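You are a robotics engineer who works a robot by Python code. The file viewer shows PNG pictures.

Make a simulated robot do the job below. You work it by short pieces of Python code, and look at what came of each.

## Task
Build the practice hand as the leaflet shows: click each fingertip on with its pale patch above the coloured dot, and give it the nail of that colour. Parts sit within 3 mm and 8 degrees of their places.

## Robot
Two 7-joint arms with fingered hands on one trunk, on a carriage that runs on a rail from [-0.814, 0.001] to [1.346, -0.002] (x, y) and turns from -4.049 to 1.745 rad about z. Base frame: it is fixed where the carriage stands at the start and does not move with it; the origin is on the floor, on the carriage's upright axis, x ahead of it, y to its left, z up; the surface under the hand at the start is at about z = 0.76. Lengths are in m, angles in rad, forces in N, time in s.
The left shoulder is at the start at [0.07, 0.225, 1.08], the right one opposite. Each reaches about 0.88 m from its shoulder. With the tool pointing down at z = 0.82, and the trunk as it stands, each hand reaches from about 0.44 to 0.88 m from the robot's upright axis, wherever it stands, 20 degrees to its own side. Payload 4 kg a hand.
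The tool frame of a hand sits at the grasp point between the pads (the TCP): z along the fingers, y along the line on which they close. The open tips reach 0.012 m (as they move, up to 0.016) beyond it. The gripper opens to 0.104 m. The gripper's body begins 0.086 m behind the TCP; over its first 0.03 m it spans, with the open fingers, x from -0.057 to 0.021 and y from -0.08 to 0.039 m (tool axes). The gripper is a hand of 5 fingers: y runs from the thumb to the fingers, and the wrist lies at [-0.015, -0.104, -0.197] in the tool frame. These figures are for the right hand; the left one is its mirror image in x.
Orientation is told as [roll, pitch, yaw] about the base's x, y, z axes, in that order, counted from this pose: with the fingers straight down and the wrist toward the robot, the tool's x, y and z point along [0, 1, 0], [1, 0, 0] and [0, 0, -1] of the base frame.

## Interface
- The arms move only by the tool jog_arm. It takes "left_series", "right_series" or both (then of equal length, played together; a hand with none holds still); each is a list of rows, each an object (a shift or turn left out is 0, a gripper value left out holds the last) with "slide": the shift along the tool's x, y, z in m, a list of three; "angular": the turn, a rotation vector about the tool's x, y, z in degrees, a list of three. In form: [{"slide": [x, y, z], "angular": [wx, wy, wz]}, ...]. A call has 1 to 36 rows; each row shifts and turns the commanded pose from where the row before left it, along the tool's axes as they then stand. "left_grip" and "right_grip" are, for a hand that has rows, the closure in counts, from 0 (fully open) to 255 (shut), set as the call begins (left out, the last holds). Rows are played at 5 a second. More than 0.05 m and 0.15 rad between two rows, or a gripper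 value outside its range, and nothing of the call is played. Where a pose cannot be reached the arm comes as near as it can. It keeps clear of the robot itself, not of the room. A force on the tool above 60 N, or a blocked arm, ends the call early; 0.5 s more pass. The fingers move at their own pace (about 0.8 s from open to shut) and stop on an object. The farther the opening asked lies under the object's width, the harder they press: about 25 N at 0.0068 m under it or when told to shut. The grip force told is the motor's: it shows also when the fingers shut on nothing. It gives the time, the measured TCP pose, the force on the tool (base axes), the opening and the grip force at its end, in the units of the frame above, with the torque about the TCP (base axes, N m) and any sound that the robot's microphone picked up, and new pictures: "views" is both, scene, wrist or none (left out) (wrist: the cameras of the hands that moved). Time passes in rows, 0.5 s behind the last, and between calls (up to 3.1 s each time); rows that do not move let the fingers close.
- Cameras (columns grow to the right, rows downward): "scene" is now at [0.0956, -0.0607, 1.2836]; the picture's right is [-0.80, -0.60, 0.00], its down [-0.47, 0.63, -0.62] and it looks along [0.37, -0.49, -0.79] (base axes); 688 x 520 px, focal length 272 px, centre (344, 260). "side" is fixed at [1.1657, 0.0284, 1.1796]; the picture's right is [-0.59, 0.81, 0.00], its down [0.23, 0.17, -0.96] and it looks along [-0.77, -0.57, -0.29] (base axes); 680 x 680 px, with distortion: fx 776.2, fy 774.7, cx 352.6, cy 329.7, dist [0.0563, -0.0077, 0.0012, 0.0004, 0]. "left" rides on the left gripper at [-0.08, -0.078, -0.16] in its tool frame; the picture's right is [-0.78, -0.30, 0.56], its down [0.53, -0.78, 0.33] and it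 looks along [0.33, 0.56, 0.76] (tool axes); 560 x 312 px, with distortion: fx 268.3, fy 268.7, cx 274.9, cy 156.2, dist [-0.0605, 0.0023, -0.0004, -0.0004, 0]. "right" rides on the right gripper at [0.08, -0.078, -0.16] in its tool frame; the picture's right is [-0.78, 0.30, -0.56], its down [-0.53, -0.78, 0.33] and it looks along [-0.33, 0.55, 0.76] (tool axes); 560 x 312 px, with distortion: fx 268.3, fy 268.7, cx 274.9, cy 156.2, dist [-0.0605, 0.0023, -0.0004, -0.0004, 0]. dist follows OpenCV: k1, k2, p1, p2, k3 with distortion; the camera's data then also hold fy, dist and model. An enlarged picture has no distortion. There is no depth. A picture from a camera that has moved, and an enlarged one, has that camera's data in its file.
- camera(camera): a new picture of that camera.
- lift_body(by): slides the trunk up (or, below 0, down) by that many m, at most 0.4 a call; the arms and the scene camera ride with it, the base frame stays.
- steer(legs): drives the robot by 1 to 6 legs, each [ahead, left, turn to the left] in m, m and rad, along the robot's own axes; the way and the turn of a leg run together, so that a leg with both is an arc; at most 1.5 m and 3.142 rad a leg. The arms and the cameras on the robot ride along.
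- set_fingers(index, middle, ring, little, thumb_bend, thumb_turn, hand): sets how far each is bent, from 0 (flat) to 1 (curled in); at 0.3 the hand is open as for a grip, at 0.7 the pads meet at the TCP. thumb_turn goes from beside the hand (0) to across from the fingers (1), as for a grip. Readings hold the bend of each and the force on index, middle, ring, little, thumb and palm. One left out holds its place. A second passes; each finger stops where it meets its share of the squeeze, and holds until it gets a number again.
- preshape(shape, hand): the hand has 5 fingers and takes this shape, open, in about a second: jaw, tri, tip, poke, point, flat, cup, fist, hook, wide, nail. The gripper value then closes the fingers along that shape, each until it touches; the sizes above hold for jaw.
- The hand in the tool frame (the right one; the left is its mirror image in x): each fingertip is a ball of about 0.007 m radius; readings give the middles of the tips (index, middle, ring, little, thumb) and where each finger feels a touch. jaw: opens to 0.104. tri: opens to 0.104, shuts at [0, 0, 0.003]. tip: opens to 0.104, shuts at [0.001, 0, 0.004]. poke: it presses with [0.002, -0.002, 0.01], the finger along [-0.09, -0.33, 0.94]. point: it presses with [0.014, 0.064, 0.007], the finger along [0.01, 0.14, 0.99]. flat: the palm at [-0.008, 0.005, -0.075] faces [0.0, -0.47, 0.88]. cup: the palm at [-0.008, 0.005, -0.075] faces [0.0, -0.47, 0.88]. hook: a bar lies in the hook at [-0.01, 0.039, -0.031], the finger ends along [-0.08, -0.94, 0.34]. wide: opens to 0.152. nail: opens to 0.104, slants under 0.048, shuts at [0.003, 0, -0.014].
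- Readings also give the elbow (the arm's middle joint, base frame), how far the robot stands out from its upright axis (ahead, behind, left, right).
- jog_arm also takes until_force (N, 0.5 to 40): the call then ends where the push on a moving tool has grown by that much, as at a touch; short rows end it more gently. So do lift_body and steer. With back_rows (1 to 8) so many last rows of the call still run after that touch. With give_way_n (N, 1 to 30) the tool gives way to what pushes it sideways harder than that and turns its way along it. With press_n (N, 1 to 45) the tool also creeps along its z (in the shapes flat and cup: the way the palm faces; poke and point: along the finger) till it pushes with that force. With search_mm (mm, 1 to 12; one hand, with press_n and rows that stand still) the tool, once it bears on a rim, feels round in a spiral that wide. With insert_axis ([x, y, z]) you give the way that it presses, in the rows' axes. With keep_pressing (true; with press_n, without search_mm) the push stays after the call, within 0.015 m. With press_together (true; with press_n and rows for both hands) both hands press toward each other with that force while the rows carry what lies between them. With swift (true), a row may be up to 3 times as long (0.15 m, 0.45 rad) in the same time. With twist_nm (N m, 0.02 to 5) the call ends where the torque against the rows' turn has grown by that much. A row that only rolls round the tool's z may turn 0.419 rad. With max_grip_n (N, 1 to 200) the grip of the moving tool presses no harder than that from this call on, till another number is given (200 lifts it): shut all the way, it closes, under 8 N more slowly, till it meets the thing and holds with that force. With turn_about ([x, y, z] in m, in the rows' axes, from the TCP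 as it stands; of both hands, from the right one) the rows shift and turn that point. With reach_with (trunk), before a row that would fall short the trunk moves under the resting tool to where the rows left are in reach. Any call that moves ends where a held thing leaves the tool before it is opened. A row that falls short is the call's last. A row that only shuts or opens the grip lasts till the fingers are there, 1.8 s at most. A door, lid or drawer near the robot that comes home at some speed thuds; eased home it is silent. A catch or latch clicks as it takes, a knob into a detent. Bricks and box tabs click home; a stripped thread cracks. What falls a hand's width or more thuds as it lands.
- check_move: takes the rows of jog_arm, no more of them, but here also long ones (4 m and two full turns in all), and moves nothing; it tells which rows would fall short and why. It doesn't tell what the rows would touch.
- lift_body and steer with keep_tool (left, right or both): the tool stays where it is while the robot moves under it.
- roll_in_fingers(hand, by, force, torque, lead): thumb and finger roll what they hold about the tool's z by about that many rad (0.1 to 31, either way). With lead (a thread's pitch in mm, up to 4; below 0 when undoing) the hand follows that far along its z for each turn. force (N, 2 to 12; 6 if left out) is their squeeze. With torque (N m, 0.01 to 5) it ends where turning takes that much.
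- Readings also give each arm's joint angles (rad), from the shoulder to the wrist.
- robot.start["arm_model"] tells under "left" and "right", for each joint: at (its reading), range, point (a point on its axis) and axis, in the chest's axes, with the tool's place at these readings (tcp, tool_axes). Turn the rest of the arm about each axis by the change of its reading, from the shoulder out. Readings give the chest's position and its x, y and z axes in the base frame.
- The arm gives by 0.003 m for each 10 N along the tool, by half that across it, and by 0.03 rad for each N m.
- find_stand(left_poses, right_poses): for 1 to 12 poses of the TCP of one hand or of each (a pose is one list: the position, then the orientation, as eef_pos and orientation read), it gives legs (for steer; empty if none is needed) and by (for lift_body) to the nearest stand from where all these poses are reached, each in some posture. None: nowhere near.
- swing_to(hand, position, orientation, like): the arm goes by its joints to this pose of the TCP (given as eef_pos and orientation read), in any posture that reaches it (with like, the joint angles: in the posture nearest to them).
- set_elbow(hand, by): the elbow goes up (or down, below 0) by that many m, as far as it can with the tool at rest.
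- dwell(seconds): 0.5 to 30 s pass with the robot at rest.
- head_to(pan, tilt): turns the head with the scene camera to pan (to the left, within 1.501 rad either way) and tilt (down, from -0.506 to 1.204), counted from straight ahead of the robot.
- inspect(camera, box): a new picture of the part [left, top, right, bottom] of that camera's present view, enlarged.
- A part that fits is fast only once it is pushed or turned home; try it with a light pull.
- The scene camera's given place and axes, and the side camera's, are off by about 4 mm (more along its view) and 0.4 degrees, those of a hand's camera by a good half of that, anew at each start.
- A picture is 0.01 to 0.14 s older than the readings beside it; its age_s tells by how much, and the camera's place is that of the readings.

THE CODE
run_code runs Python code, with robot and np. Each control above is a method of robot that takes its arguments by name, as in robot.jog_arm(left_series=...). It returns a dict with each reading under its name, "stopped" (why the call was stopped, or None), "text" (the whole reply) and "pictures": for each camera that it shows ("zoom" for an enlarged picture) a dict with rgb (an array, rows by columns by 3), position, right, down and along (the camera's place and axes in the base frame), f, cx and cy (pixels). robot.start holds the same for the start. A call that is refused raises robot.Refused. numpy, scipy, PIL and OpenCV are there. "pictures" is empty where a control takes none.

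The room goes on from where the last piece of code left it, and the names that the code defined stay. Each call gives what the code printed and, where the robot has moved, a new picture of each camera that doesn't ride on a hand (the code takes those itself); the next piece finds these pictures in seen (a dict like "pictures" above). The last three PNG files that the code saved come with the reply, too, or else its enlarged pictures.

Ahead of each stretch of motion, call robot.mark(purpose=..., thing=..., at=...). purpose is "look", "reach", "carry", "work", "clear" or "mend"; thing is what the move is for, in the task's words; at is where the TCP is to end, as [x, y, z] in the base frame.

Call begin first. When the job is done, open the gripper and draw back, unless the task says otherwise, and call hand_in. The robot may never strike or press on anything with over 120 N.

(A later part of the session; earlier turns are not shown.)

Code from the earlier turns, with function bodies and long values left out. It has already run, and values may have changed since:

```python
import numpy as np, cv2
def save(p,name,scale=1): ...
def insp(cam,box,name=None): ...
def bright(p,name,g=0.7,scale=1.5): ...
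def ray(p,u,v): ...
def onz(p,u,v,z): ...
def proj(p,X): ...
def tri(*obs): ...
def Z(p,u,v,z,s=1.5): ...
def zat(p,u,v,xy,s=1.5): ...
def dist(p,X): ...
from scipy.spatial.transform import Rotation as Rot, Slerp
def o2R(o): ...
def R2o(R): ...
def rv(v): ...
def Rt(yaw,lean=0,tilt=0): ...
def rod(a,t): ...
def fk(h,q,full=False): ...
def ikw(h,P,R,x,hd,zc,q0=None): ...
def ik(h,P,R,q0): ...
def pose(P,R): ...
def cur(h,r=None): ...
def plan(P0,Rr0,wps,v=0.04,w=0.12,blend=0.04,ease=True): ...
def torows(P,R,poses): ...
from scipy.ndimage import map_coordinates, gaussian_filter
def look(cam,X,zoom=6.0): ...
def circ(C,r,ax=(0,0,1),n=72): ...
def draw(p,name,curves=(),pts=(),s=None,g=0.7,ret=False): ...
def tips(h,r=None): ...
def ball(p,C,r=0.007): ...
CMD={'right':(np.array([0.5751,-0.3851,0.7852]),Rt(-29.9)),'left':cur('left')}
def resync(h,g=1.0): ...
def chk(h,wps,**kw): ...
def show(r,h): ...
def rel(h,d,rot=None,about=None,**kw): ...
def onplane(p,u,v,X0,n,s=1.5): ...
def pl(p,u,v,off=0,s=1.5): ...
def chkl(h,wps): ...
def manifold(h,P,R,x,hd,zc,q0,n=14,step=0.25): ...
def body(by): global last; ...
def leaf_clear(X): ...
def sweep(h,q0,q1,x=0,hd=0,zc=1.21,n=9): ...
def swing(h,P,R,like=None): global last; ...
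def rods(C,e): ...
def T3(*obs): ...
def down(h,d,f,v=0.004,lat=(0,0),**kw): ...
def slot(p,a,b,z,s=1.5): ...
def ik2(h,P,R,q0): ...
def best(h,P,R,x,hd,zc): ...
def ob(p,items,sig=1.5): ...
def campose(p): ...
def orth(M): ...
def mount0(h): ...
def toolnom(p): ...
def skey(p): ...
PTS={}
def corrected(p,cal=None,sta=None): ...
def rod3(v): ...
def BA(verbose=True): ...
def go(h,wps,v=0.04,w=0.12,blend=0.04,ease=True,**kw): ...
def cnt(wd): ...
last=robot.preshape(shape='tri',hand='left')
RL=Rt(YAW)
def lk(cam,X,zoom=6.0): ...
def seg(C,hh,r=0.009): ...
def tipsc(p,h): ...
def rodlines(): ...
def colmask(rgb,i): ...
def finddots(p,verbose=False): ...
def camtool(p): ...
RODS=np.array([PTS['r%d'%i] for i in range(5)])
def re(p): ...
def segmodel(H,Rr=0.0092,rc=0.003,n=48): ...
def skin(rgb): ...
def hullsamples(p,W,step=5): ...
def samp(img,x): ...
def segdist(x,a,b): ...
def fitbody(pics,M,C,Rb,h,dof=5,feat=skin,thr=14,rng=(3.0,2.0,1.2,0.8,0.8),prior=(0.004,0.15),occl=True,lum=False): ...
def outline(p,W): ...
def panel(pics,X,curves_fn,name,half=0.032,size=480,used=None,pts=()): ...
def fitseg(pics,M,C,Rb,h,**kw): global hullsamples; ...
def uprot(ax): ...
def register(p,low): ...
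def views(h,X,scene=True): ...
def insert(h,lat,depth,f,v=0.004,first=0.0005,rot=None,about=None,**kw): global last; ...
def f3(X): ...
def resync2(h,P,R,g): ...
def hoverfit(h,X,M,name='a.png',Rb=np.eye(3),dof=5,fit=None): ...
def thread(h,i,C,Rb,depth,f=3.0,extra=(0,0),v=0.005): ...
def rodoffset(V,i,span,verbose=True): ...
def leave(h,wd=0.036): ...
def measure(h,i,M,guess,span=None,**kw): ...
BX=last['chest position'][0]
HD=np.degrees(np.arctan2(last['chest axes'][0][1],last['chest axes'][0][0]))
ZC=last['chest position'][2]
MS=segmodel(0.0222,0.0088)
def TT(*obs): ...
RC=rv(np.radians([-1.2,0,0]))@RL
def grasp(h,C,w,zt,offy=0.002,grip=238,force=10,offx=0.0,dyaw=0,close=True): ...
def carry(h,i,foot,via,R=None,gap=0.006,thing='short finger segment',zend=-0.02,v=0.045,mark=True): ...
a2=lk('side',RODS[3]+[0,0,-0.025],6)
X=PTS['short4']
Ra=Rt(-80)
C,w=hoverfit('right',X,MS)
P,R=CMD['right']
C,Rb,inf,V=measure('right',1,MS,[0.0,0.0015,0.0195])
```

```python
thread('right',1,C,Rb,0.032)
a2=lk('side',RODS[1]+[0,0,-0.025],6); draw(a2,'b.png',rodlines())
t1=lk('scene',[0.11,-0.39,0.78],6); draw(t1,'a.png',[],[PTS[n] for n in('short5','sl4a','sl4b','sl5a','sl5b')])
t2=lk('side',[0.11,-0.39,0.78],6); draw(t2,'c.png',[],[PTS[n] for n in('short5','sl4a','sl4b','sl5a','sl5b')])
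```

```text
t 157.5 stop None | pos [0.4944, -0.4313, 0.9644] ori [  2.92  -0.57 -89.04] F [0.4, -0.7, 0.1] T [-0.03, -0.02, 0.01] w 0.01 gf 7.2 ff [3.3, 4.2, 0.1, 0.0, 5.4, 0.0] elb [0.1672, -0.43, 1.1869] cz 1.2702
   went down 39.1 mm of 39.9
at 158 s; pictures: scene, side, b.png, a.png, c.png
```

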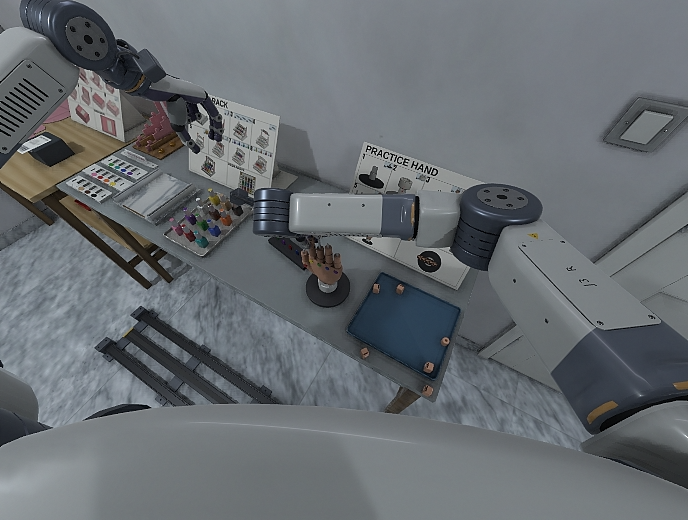

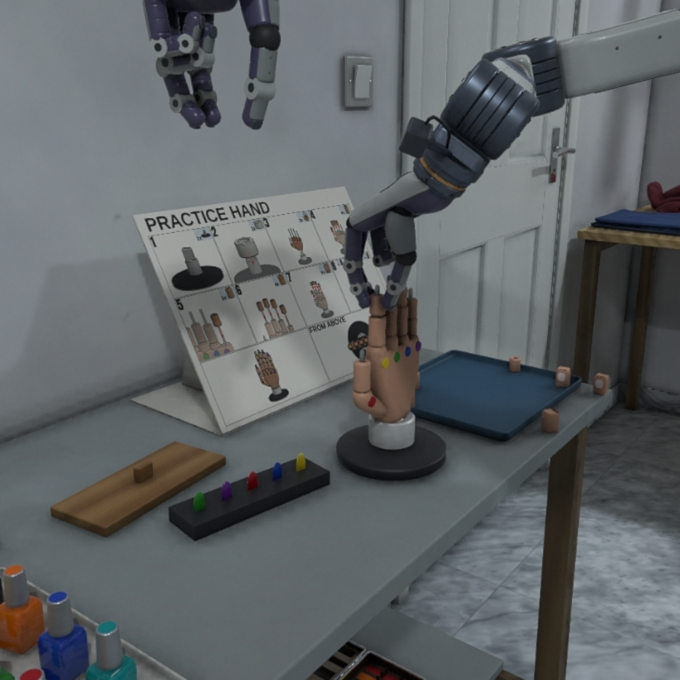

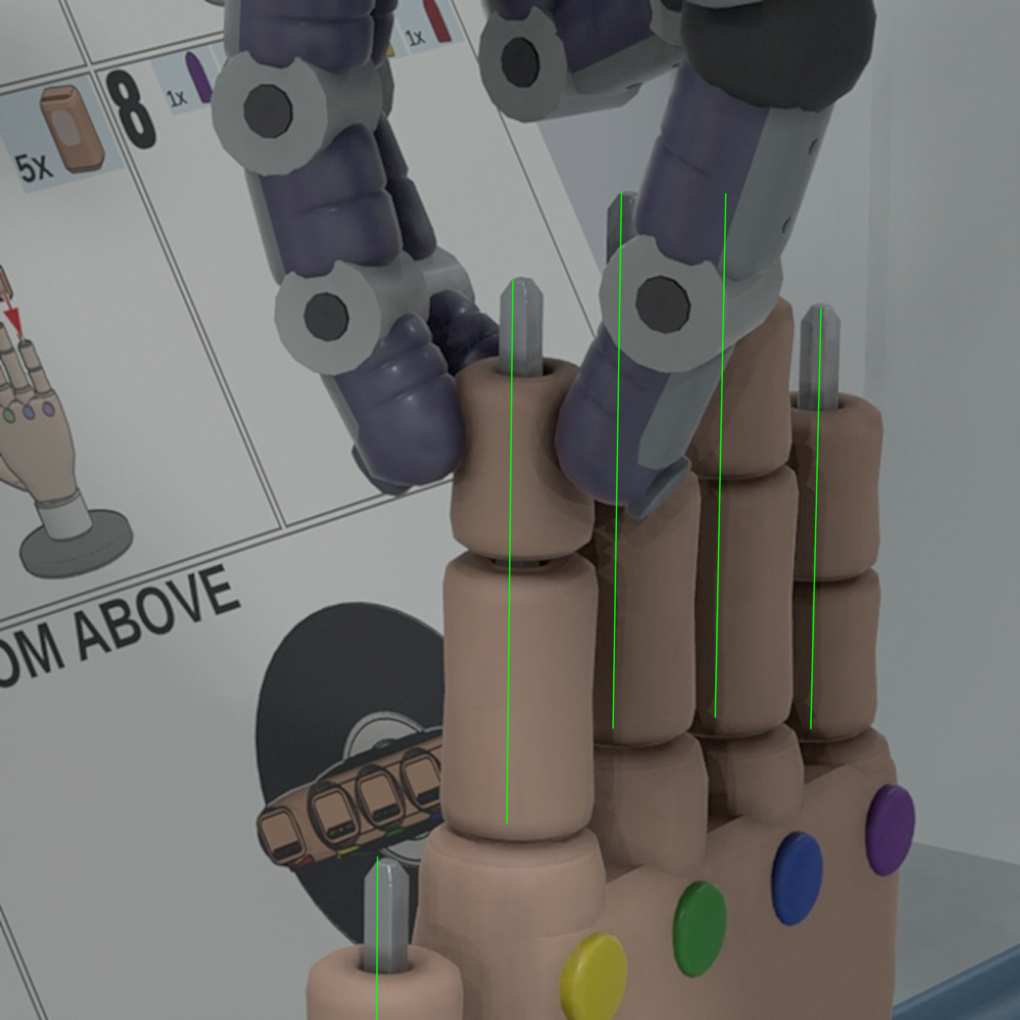

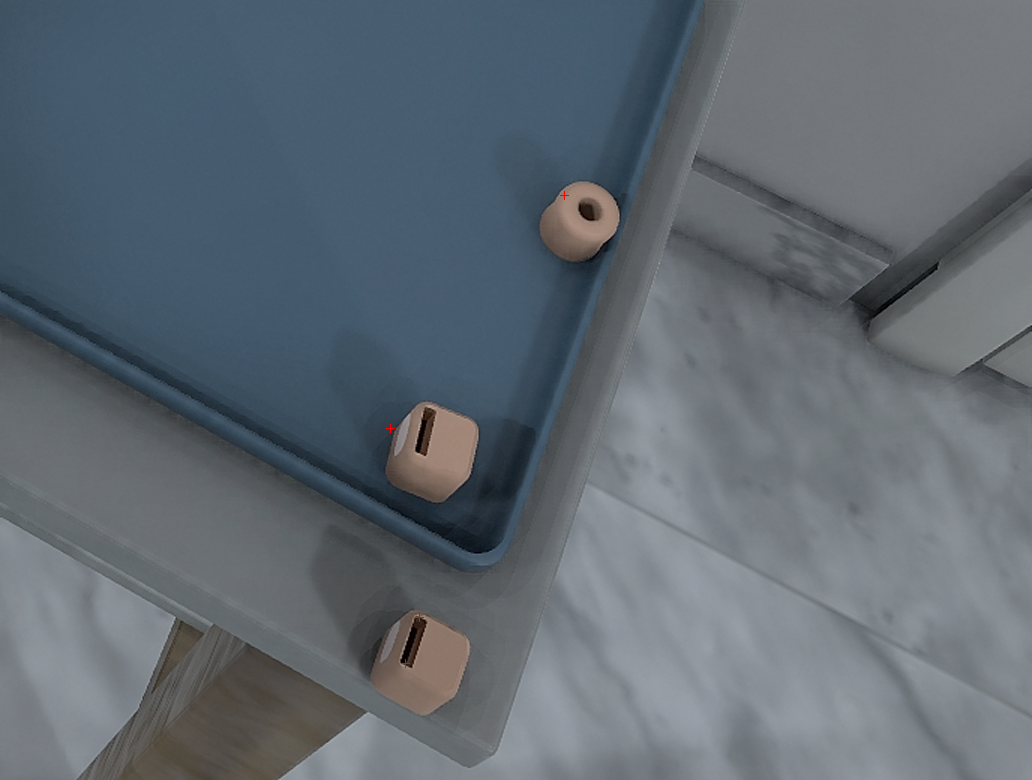

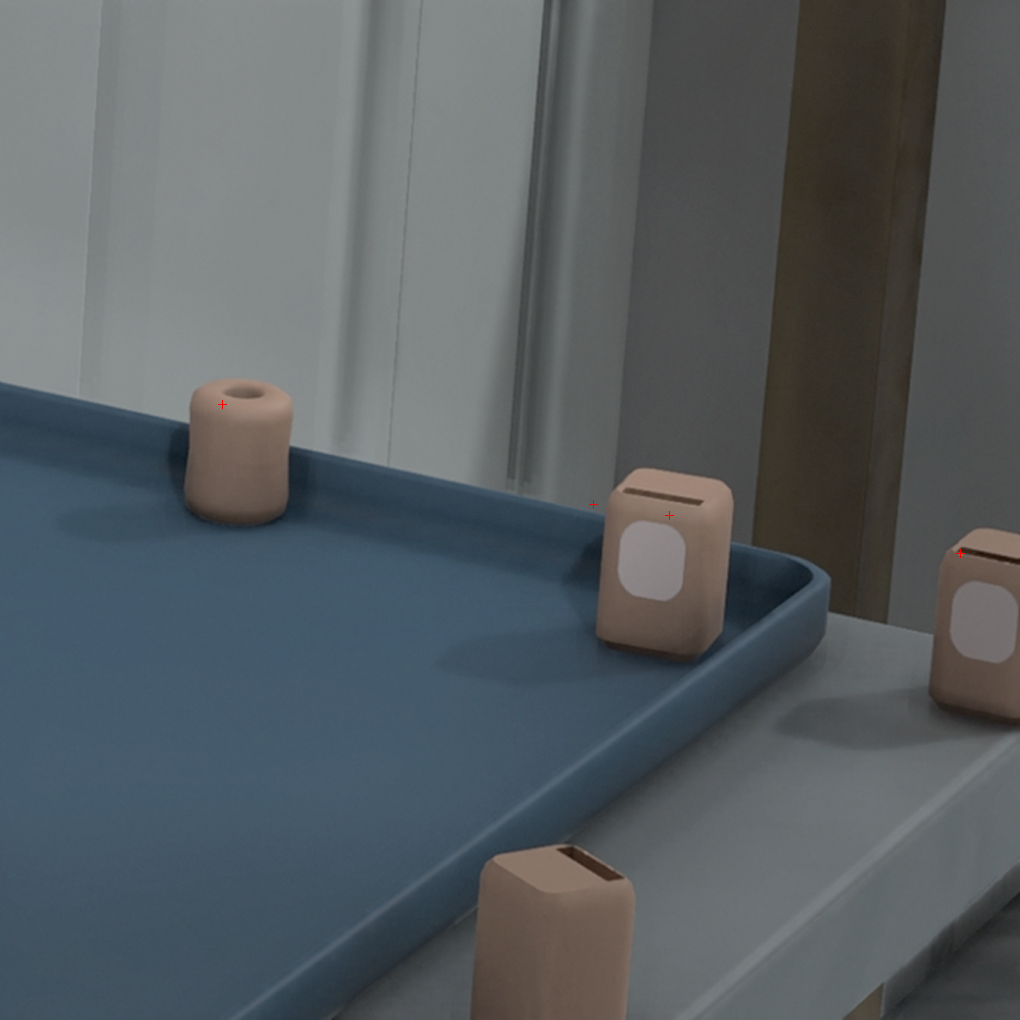

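```python
X,e=TT((t1,589,208),(t2,243,391)); print(X,e); PTS['short5']=np.r_[X[:2],0.785]; X=PTS['short5']
print('rim inner',Z(t1,660,100,0.772),Z(t1,590,293,0.772),'outer',Z(t1,668,100,0.772))
robot.mark(purpose='clear',thing='short finger segment',at=[0.46,-0.435,1.02])
leave('right',0.033)
P,R=CMD['right']
go('right',[(np.r_[P[:2],1.02],RL),(np.array([0.38,-0.44,1.02]),RL)],v=0.045,blend=0.025,quiet=True)
robot.mark(purpose='reach',thing='short finger segment',at=f3(X-[0,0,0.003]))
last=robot.preshape(shape='tip',hand='right'); print(last['right_fingertips'],last['right_gripper_width'])
Ra=Rt(-89)
wps=[(X+[0.03,0,0.11],Ra),(X+[0,0.001,0.025],Ra)]
chk('right',wps+[(X+[0,0,-0.004],Ra)])
for q,m,el in manifold('right',X,Ra,BX,HD,ZC,last['right_joint angles'],step=0.4): print('  ',np.round(q,2),round(m,2),el)
```

```text
[ 0.1064 -0.4424  0.7853] [np.float64(4.582098805005609e-05), np.float64(4.5820988050023666e-05)]
rim inner [ 0.0959 -0.4915  0.772 ] [ 0.0967 -0.425   0.772 ] outer [ 0.0938 -0.4927  0.772 ]
[[0.001, 0.054, 0.0037], [-0.009, -0.0049, -0.0443], [-0.0255, -0.007, -0.0561], [-0.0355, -0.0092, -0.0619], [-0.0002, -0.0589, 0.0018]] 0.0954
12 rows: every row is in reach
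   [-0.36 -0.4   0.19  2.12 -0.33 -1.03  0.04] -0.0 [ 0.0659 -0.0188  0.9689]
   [-0.38 -0.17  0.03  2.12 -0.34 -1.11  0.31] 0.23 [-0.0074 -0.0342  0.9517]
   [-0.37  0.07 -0.12  2.12 -0.32 -1.19  0.58] 0.39 [-0.0787 -0.0677  0.9468]
   [-0.32  0.31 -0.28  2.12 -0.28 -1.27  0.84] 0.39 [-0.1401 -0.1163  0.955 ]
   [-0.23  0.52 -0.46  2.12 -0.22 -1.33  1.08] 0.39 [-0.1854 -0.1737  0.9749]
   [-0.09  0.7  -0.68  2.12 -0.16 -1.37  1.31] 0.39 [-0.2122 -0.2319  1.002 ]
   [ 0.09  0.83 -0.92  2.12 -0.1  -1.4   1.51] 0.39 [-0.2226 -0.2841  1.0315]
   [ 0.31  0.91 -1.19  2.12 -0.04 -1.41  1.68] 0.39 [-0.2213 -0.3281  1.0599]
   [ 0.54  0.95 -1.47  2.12  0.01 -1.41  1.83] 0.39 [-0.2122 -0.3654  1.087 ]
   [ 0.78  0.94 -1.75  2.12  0.06 -1.41  1.98] 0.39 [-0.1965 -0.3985  1.1139]
   [ 1.01  0.9  -2.02  2.12  0.11 -1.39  2.14] 0.39 [-0.173  -0.4294  1.1422]
   [ 1.22  0.8  -2.28  2.12  0.16 -1.37  2.31] 0.28 [-0.1385 -0.458   1.1731]
   [ 1.4   0.66 -2.52  2.12  0.22 -1.33  2.52] 0.04 [-0.0899 -0.4816  1.206 ]
at 162 s; pictures: scene, side
```

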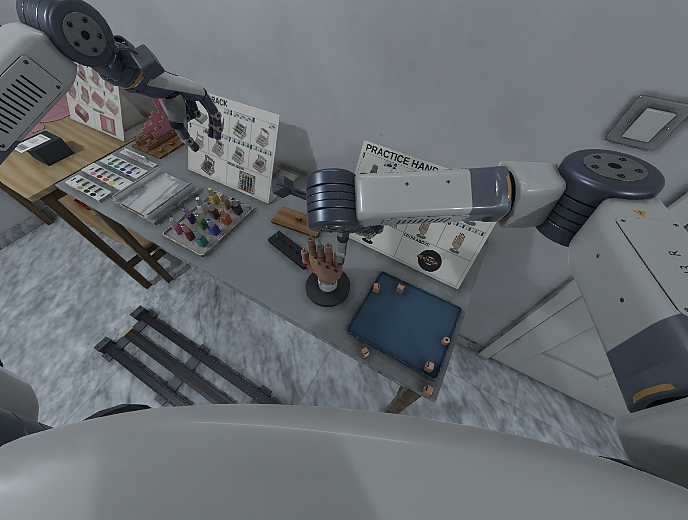

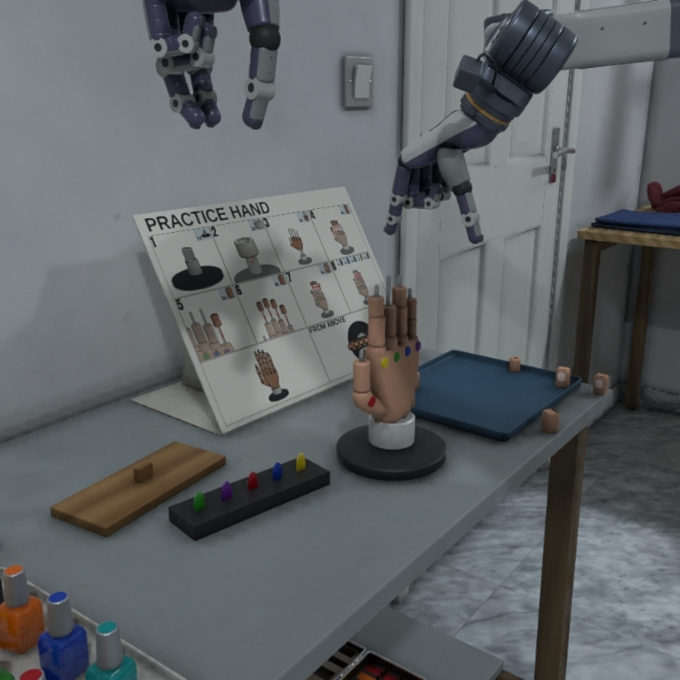

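```python
go('right',wps,v=0.045,blend=0.04,grip=cnt(0.033))
print(last['right_fingertips'])
C,w=hoverfit('right',X,MS)
a2=lk('side',X,6); draw(a2,'b.png',[ball(a2,t) for t in tipsc(w,'right')[[0,2]]])
```

```text
t 166.9 stop None | pos [0.1067, -0.4402, 0.812] ori [  0.     0.06 -88.81] F [-0.3, 1.1, 0.1] T [0.01, -0.01, 0.0] w 0.0319 gf 0.0 ff [0.0, 0.0, 0.0, 0.0, 0.0, 0.0] elb [-0.1646, -0.4464, 1.1688] cz 1.2697
   meas-cmd mm [0.3 1.2 2. ] deg [0.06 0.   0.19]
[[0.0001, 0.0229, 0.0041], [-0.0086, -0.0039, -0.0467], [-0.025, -0.0074, -0.0551], [-0.0371, -0.0077, -0.0621], [0.0009, -0.0251, 0.0039]]
  seen minus known mm [0.4 0.2 0. ] [37] 0.1 tool [ 0.1069 -0.4406  0.812 ]
at 167 s; pictures: scene, side, a.png, b.png
```

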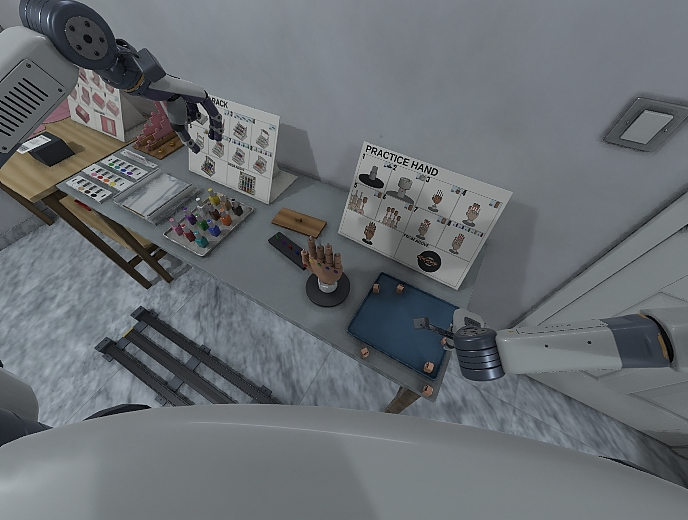

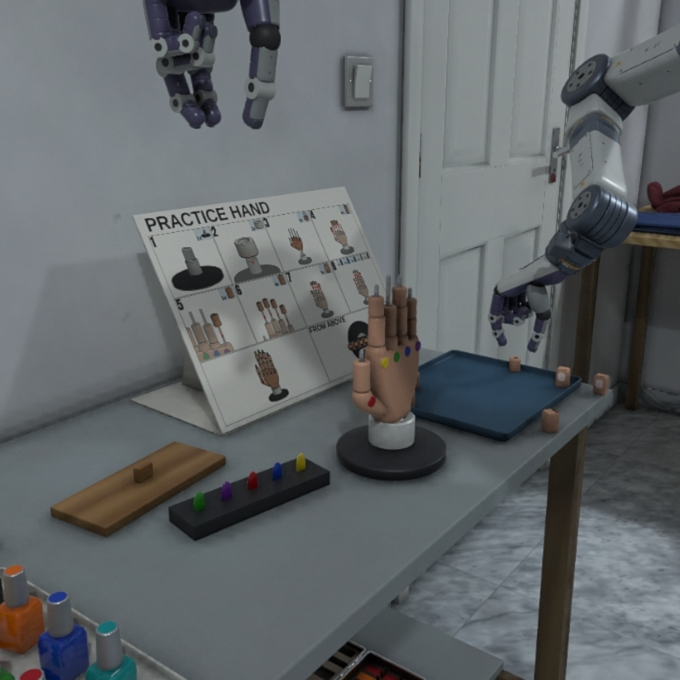

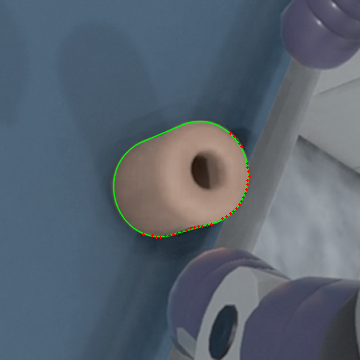

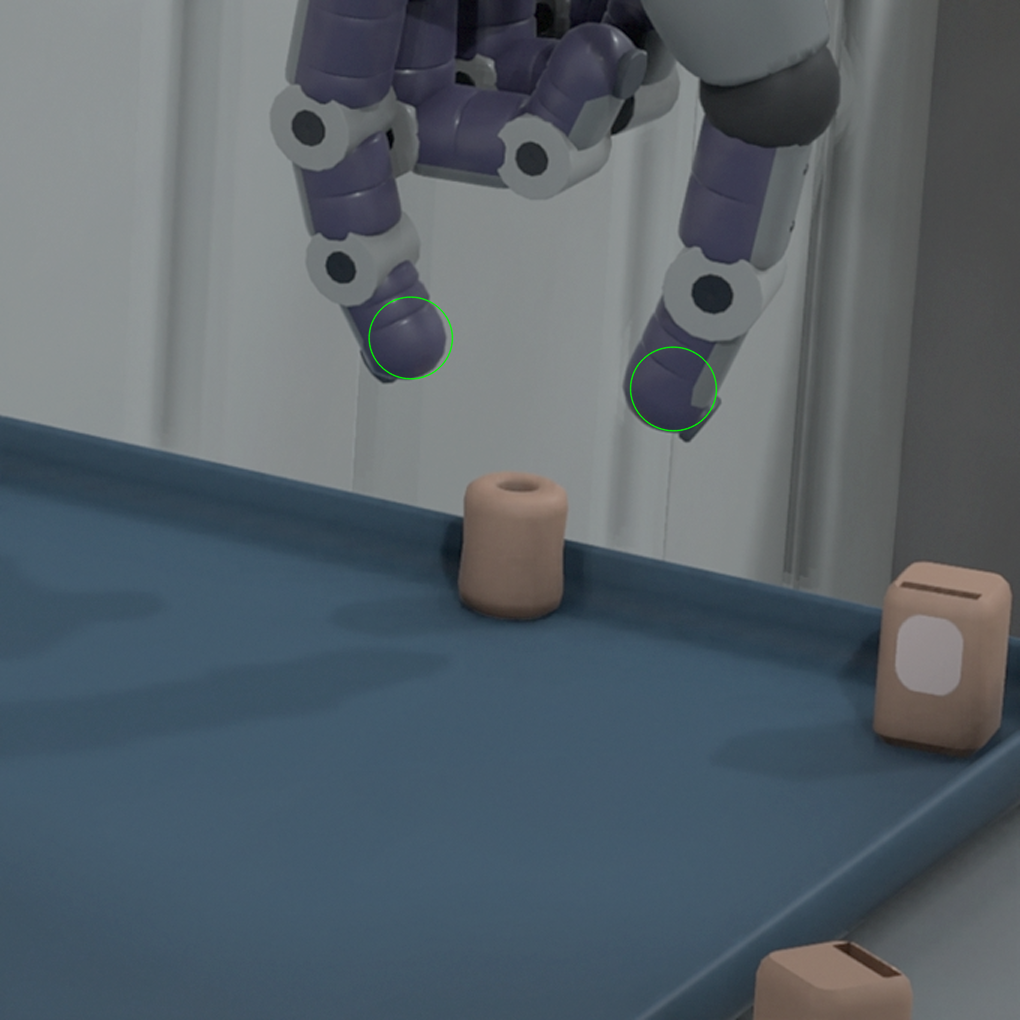

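```python
grasp('right',C,w,0.7825,grip=228,offy=-0.0003,offx=0.0004)
print(last['right_fingertips'])
Pt,_=cur('right')
w2=lk('right',Pt-[0,0,0.01],3.5); a4=lk('side',Pt,6)
C,Rb,inf=fitseg([w2,a4],MS,w2['tool'][0]+w2['tool'][1]@[0,0.0,0.0195],np.eye(3),'right')
print(w2['tool'][1].T@(C-w2['tool'][0]),np.degrees(Rot.from_matrix(Rb).as_rotvec()),inf['n'],inf['med'])
panel([w2,a4],C+[0,0,0.008],lambda p:[outline(p,C+MS@Rb.T)],'a.png',used=inf['used'])
```

```text
t 169.5 stop None | pos [0.1062, -0.4428, 0.78] ori [  0.     0.06 -88.81] F [0.23, -0.12, 0.14] T [0.02, -0.02, -0.02] w 0.0141 gf 9.5 ff [7.7, 0.0, 0.0, 0.0, 7.8, 0.1] elb [-0.1551, -0.4475, 1.1549] cz 1.2698
   meas-cmd mm [-0.  -0.  -1.9] deg [ 0.01 -0.07  0.05]
  touch [[-0.0003, 0.0073, 0.0044], None, None, None, [0.0009, -0.0097, 0.003]]
[[0.0012, 0.0112, 0.0047], [-0.008, -0.0044, -0.0519], [-0.0248, -0.0065, -0.0592], [-0.0354, -0.0071, -0.0653], [0.0004, -0.0146, 0.0023]]
[ 0.0018 -0.0027  0.0143] [ 3.8875 -0.5877  0.1022] [26, 52] 0.08286744131371374
at 170 s; pictures: scene, side, a.png
```

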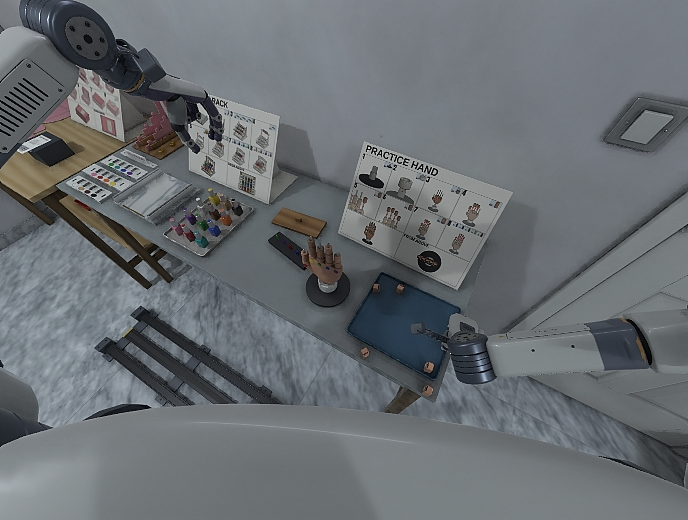

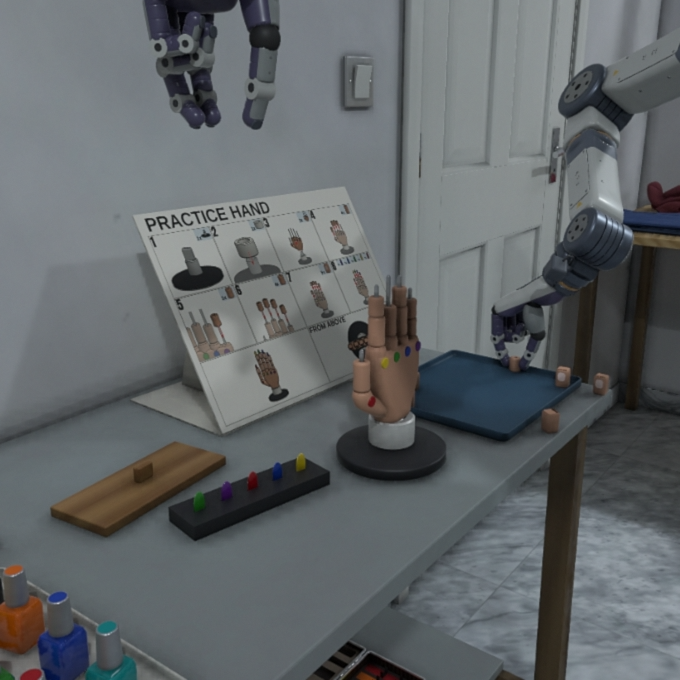

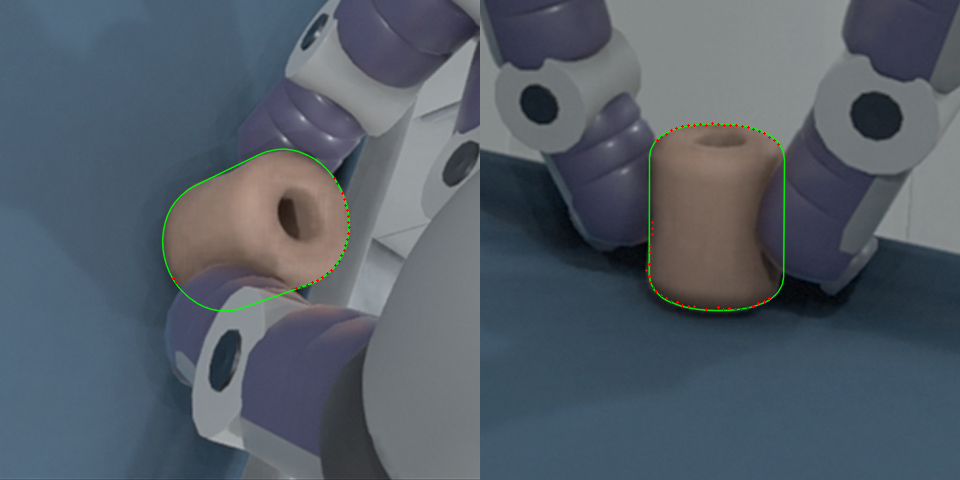

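```python
P,R=CMD['right']
carry('right',2,[0.001,-0.0015,0.017],[(P+[0.005,0,0.08],R),(np.array([0.36,-0.436,1.03]),RC)],zend=-0.016)
print(last['right_joint angles'])
C,Rb,inf,V=measure('right',2,MS,[0.001,-0.0015,0.017])
```

```text
t 172.8 stop None | pos [0.4668, -0.4363, 1.0066] ori [ -0.11  -0.97 -88.92] F [0.2, -0.2, -0.1] T [0.01, -0.02, -0.04] w 0.0143 gf 9.9 ff [8.1, 0.0, 0.0, 0.0, 8.1, 0.1] elb [0.156, -0.4487, 1.238] cz 1.2669
   meas-cmd mm [-2.4  0.  -0.1] deg [ 0.22  0.09 -0.08]
[1.491, -0.056, -1.682, 1.532, 0.89, -1.738, 1.976]
  reg right [0, 1, 2] [ 0.7 -0.3 -0.2 -1.3 -0.4 -1.3] res 0.59
  reg scene [0, 2, 3, 4] [ 0.5  0.4 -0.6  0.6 -1.5 -3.1] res 0.74
  foot-rod mm [-0.52 -0.76  6.43] rot deg [ 2.3 -0.9 -0. ] [56, 69, 36] 0.08 in tool [ 2.  -1.8 15.6] sd [ 0.1  0.2  0.1 14.4 13.3  0. ]
   rod 2 right off mm -0.08 q 7.8
   rod 2 side off mm 0.02 q 20.1
   rod 2 scene off mm -0.13 q 9.4
  rod shift mm [0.13 0.07 0.  ]
at 173 s; pictures: scene, side, a.png
```

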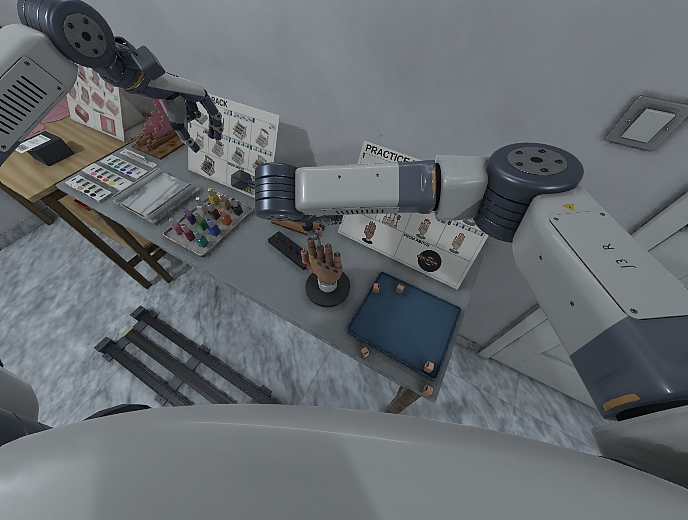

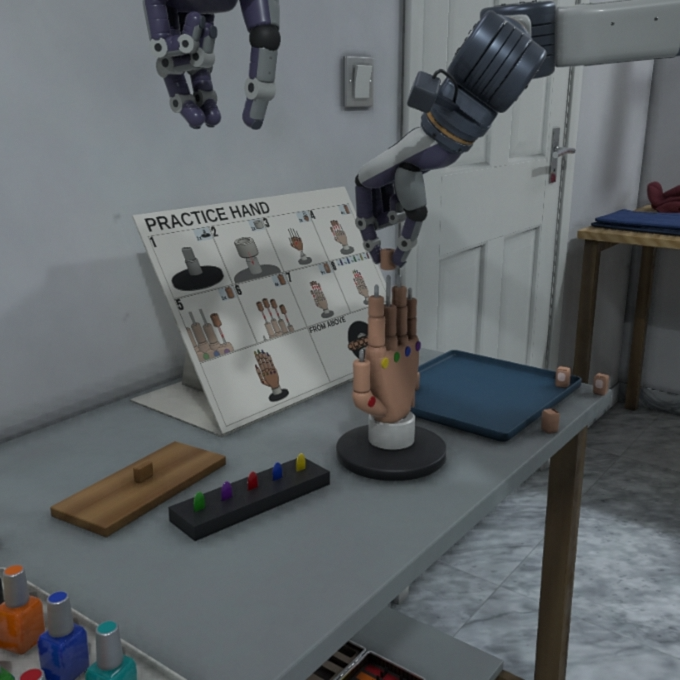

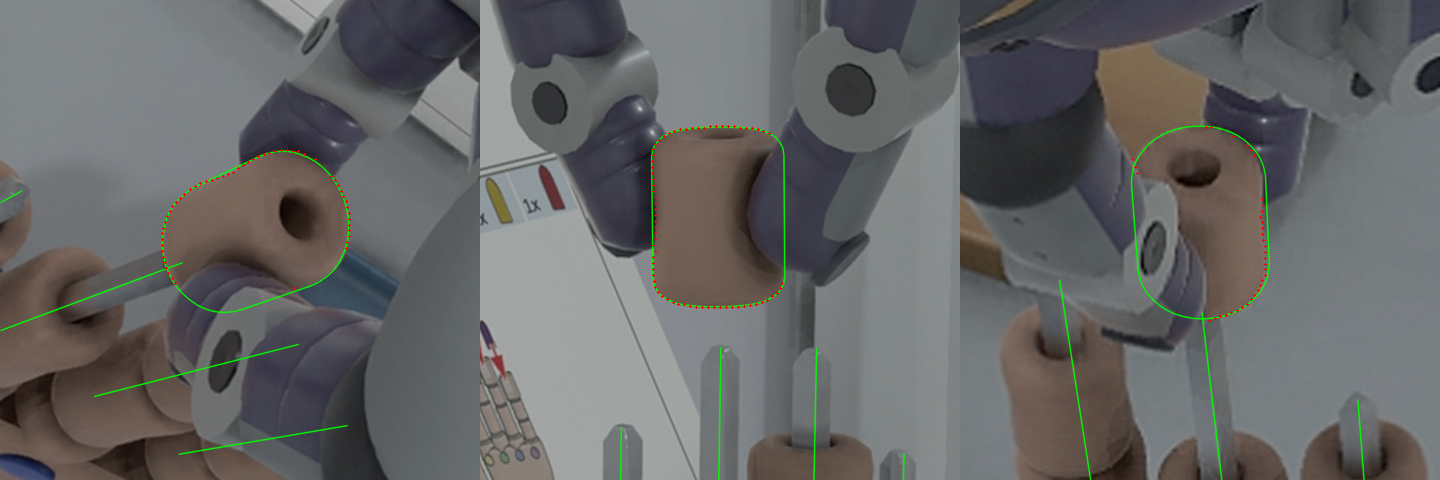

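```python
thread('right',2,C,Rb,0.032)
a2=lk('side',RODS[2]+[0,0,-0.025],6); draw(a2,'b.png',rodlines())
u1=lk('side',[0.275,-0.315,0.775],6); u2=lk('scene',[0.275,-0.315,0.775],6); u3=lk('scene',[0.30,-0.51,0.78],6)
panel([u1,u2],np.array([0.2745,-0.315,0.775]),lambda p:[],'a.png',half=0.02,size=640)
draw(u3,'c.png')
```

```text
t 175.1 stop None | pos [0.4701, -0.436, 0.968] ori [ -0.86  -3.5  -88.81] F [0.4, 0.2, 0.0] T [0.0, 0.0, -0.01] w 0.0144 gf 9.5 ff [7.9, 0.0, 0.0, 0.0, 7.7, 0.1] elb [0.1608, -0.4392, 1.1974] cz 1.2679
   went down 38.6 mm of 38.4
at 175 s; pictures: scene, side, b.png, a.png, c.png
```

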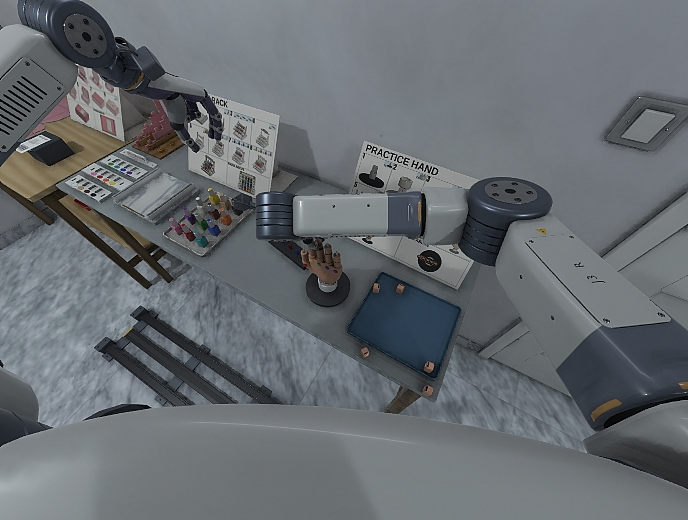

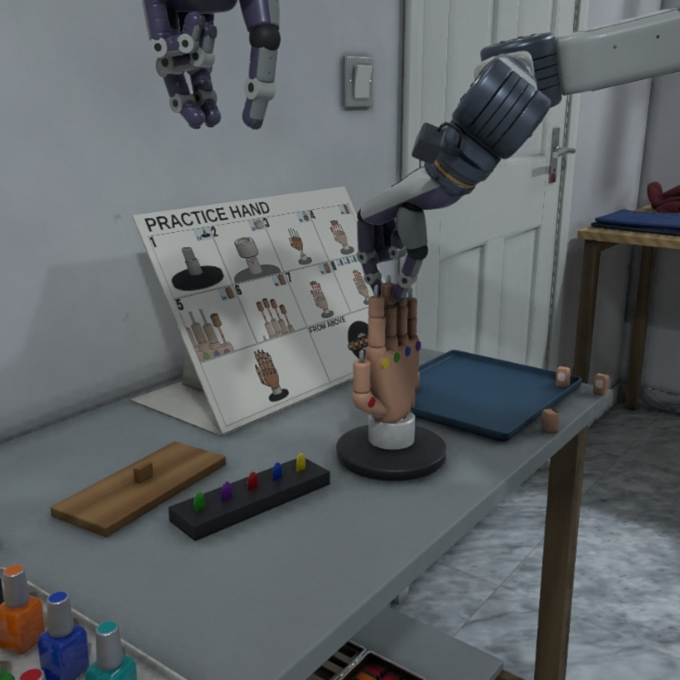

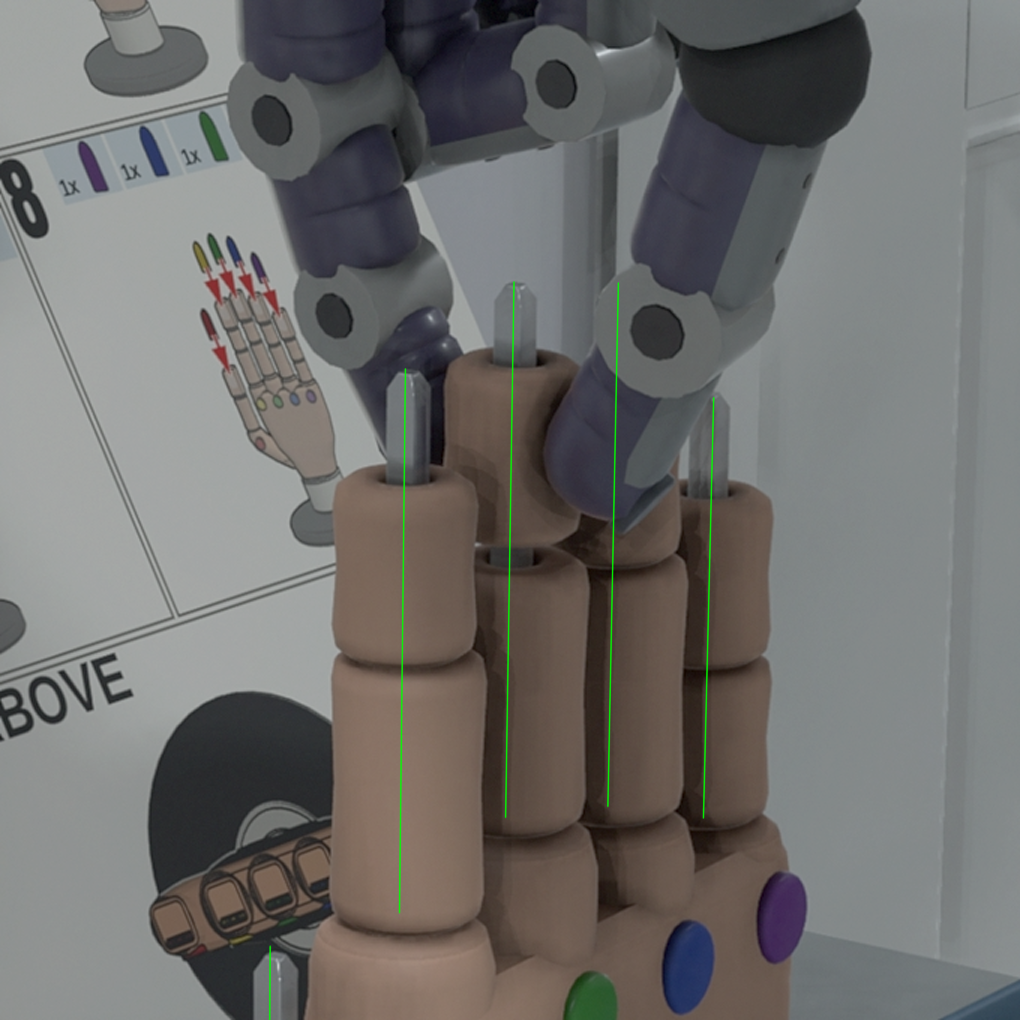

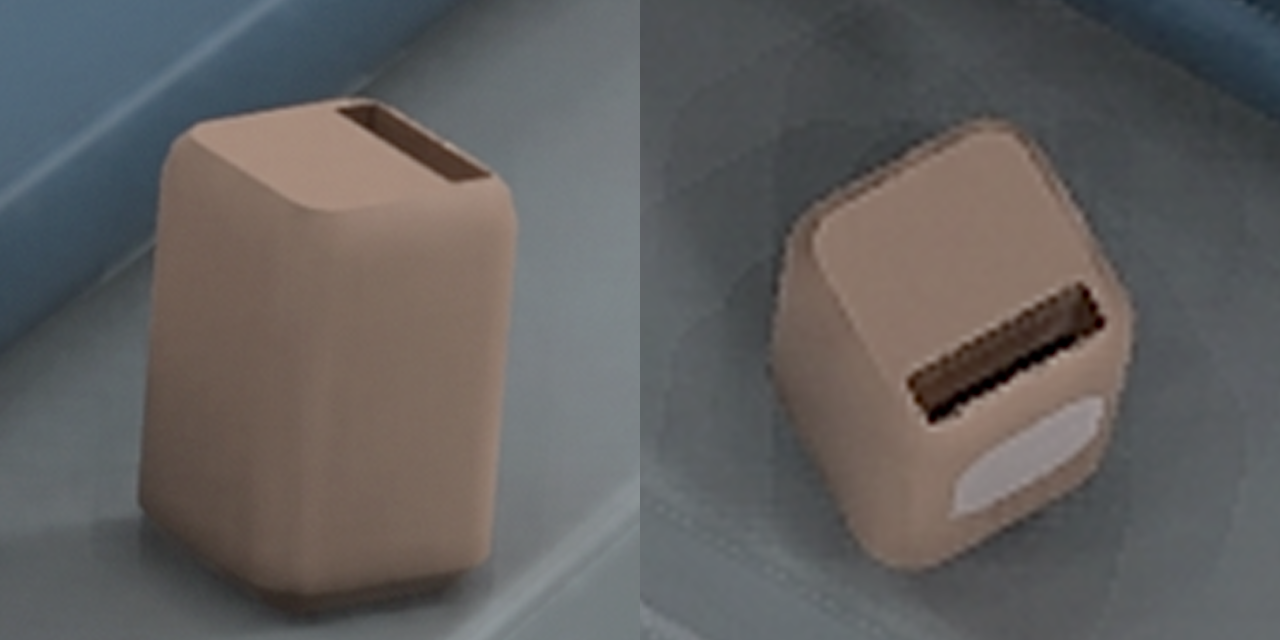

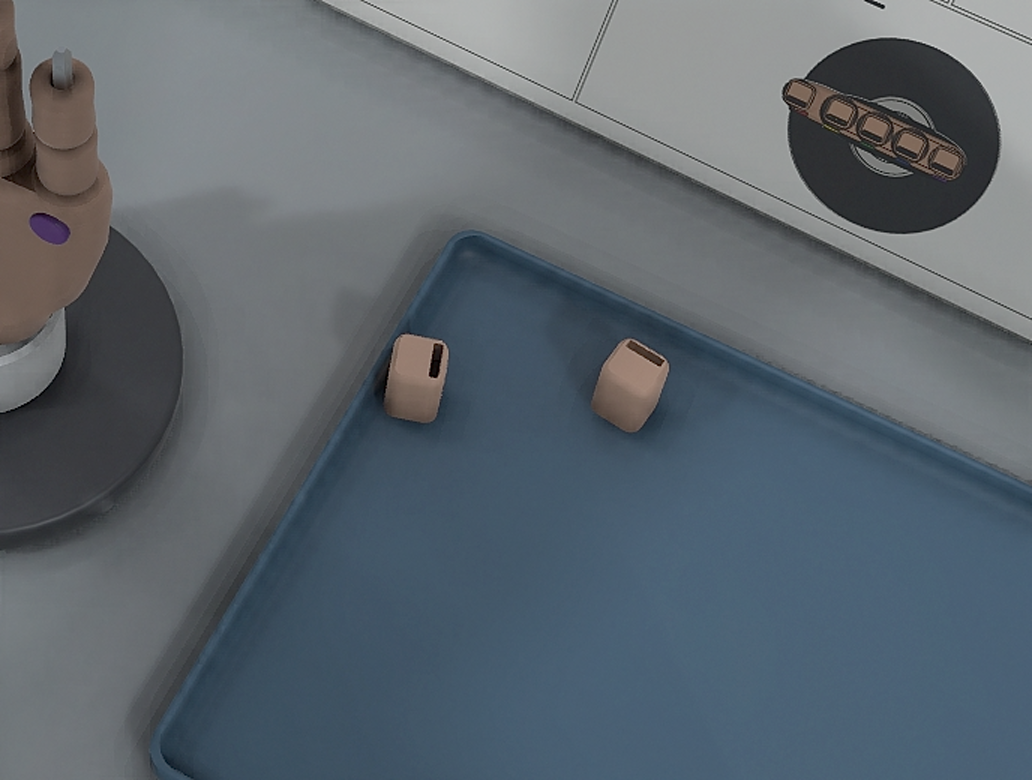

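```python
def rrect(w,d,r,z,n=6):
    pts=[]
    for k,(sx,sy) in enumerate([(1,1),(-1,1),(-1,-1),(1,-1)]):
        for a in np.linspace(0,np.pi/2,n)+k*np.pi/2: pts.append([sx*(w/2-r)+r*np.cos(a),sy*(d/2-r)+r*np.sin(a),z])
    return np.array(pts)
def tipmodel(W=0.0175,D=0.0175,H=0.028,rc=0.0035,it=0.0017,ht=0.003,ib=0.0012,hb=0.0018):
    return np.vstack([rrect(W-2*ib,D-2*ib,max(rc-ib,0.001),0),rrect(W,D,rc,hb),rrect(W,D,rc,H-ht),rrect(W-2*it,D-2*it,max(rc-it,0.001),H)])
# same fitter, but only the robot's purple (not the blue tray) is left out
import types
def _purple(rgb):
    f=rgb.astype(float); return np.minimum(f[...,2]-f[...,1],(f[...,0]-f[...,1]+7)*3)
def fitbody(pics,M,C,Rb,h,dof=5,feat=skin,thr=14,rng=(3.0,2.0,1.2,0.8,0.8),prior=(0.004,0.15),occl=True,yawprior=None,extra=None,mask=None,nopurple=True):
    C=np.array(C,float); C0=C.copy(); Rb0=Rb.copy(); F=[gaussian_filter(feat(p['rgb']),0.8) for p in pics]
    Bp=[gaussian_filter(_purple(p['rgb']),1.0) for p in pics]
    for rg in rng:
        A=[];b=[];used=[]
        for p,Fi,Bi in zip(pics,F,Bp):
            W=C+M@Rb.T; sc=p['f']/dist(p,C); x,n,i0,i1,t=hullsamples(p,W,step=max(2,0.0008*sc)); X=W[i0]*(1-t[:,None])+W[i1]*t[:,None]
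            ss=np.arange(-rg*1e-3*sc,rg*1e-3*sc+0.01,0.25); pr=samp(Fi,x[:,None]+ss[None,:,None]*n[:,None]); g=-np.gradient(pr,axis=1); k=np.argmax(g,1)
            kk=np.clip(k,1,len(ss)-2); ii=np.arange(len(k)); den=g[ii,kk-1]-2*g[ii,kk]+g[ii,kk+1]; e=ss[kk]+0.25*np.clip(0.5*(g[ii,kk-1]-g[ii,kk+1])/np.where(np.abs(den)<1e-9,-1e-9,den),-1,1)
            xe=x+e[:,None]*n; dd=max(2.5,0.0007*sc); fin=samp(Fi,xe-dd*n); fo=samp(Fi,xe+dd*n)
            ok=(k>0)&(k<len(ss)-1)&(fin-fo>thr)
            if nopurple: ok&=samp(Bi,xe+dd*n)<9
            Hh,Ww=Fi.shape; ok&=(xe[:,0]>3)&(xe[:,1]>3)&(xe[:,0]<Ww-3)&(xe[:,1]<Hh-3)
            if occl:
                Pt,Rt_=pics[0]['tool'] if 'tool' in pics[0] else cur(h); th=np.array(last[h+'_fingertips'][4]); a_=proj(p,Pt+Rt_@th); b_=proj(p,Pt+Rt_@(th+[0,-0.016,-0.024]))
                ok&=segdist(xe,a_,b_)>0.0095*sc
            if mask is not None: ok&=mask(p,(X-C)@Rb,xe)
            J=np.zeros((len(x),6))
            for j in range(3):
                dv=np.eye(3)[j]*1e-4
                J[:,j]=np.sum((proj(p,X+dv)-proj(p,X))*n,1)/1e-4/sc
                J[:,3+j]=np.sum((proj(p,X+np.cross(dv,X-C))-proj(p,X))*n,1)/1e-4/sc
            wgt=0.6 if p['cam']=='scene' else 1.0
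            A.append(J[ok]*wgt); b.append(e[ok]/sc*wgt); used.append(xe[ok])
        for p,Xb,uv,wgt in (extra(C,Rb) if extra and rg<2.5 else []):
            X=C+Rb@Xb; sc=p['f']/dist(p,X); J=np.zeros((2,6))
            for j in range(3):
                dv=np.eye(3)[j]*1e-4; J[:,j]=(proj(p,X+dv)-proj(p,X))/1e-4/sc; J[:,3+j]=(proj(p,X+np.cross(dv,X-C))-proj(p,X))/1e-4/sc
            for _ in range(wgt): A.append(J); b.append((uv-proj(p,X))/sc)
        A=np.vstack(A);b=np.concatenate(b); w=np.ones(len(b))
        Pr=np.diag(0.0004/np.r_[np.ones(3)*prior[0],[prior[1]]*2,(yawprior or 0.3) if dof==6 else 1e-5]); pb=Pr@np.r_[C0-C,Rot.from_matrix(Rb0@Rb.T).as_rotvec()]
        if dof==5: pb[5]=0
        for it in range(8):
            dx=np.linalg.lstsq(np.vstack([A*w[:,None],Pr]),np.r_[b*w,pb],rcond=None)[0]; r=b-A@dx; w=1/np.sqrt(1+(r/(0.00012*max(1,rg)))**2)
        C=C+dx[:3]; Rb=rv(dx[3:])@Rb
    cov=np.linalg.inv((A*w[:,None]).T@(A*w[:,None])+Pr.T@Pr)*0.0004**2
    return C,Rb,dict(used=used,n=[len(u) for u in used],med=float(np.median(np.abs(r))*1000) if len(r) else 9,mean=float(np.mean(np.minimum(np.abs(r),0.0004))*1000) if len(r) else 9,sd=np.sqrt(np.diag(cov)))
def Rz(d): return rv([0,0,np.radians(d)])
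def yawof(R): return np.degrees(np.arctan2(R[1,0],R[0,0]))
# body frame: +y is the patch's normal
sets=[([u1,u2],[0.2745,-0.3155,0.759],147-90),([t2,t1],[0.1215,-0.359,0.763],11-90)]
def cost(v,ret=False):
    M=tipmodel(*v); c=0;o=[]
    for pics,C0,y in sets:
        C_,R_,inf=fitbody(pics,M,C0,Rz(y),'right',dof=6,occl=False,prior=(0.004,0.005),rng=(2.5,1.2,0.8)); c+=inf['mean']; o.append((C_,R_,inf))
    return o if ret else c
v=np.array([0.0175,0.0175,0.028,0.0035,0.0017,0.003,0.0012,0.0018]); cb=cost(v)
for st in (0.0006,0.0003):
    for j in range(8):
        for sg in (1,-1):
            while True:
                u=v.copy(); u[j]+=sg*st
                if u[j]<0.0003: break
                c=cost(u)
                if c<cb-1e-4: v,cb=u,c
                else: break
print(v*1000,cb); MT=tipmodel(*v); HT=v[2]
o=cost(v,True)
for C_,R_,inf in o: print(C_,yawof(R_),inf['n'],inf['med'])
C_,R_,inf=o[0]
def unp(p,X,u,v_,half=0.02,size=640):
    sc=p['f']/dist(p,X); s=size/(2*half*sc); return proj(p,X)+(np.array([u,v_])+0.5-size/2)/s
X0=np.array([0.2745,-0.315,0.775])
for p,uvs in [(u2,[(906-640,378),(1086-640,282),(1106-640,322),(931-640,424)]),(u1,[(333,109),(373,104),(494,176),(455,183)])]:
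    print([np.round(R_.T@(onz(p,*unp(p,X0,*uv),C_[2]+HT)-C_)*1000,1) for uv in uvs])
panel([u1,u2],X0,lambda p:[outline(p,C_+MT@R_.T),C_+np.vstack([MT[-24:],MT[-24:-23]])@R_.T],'a.png',half=0.02,size=640,used=inf['used'])
```

```text
[18.1 17.5 28.6  4.1  1.4  3.6  0.6  2.1] 0.15657736036219866
[ 0.2746 -0.3143  0.7578] 57.98601274493008 [89, 93] 0.06045439441706023
[ 0.1218 -0.3598  0.7616] -82.92591474389268 [90, 100] 0.06441605964985965
[array([ 6.5,  3.8, 28.6]), array([-6.3,  4.1, 28.6]), array([-6.1,  6.8, 28.6]), array([ 6.5,  7. , 28.6])]
[array([-6.3,  3.7, 28.6]), array([-6.1,  6.5, 28.6]), array([ 6.3,  6.7, 28.6]), array([ 6.4,  3.8, 28.6])]
at 175 s; pictures: a.png
```

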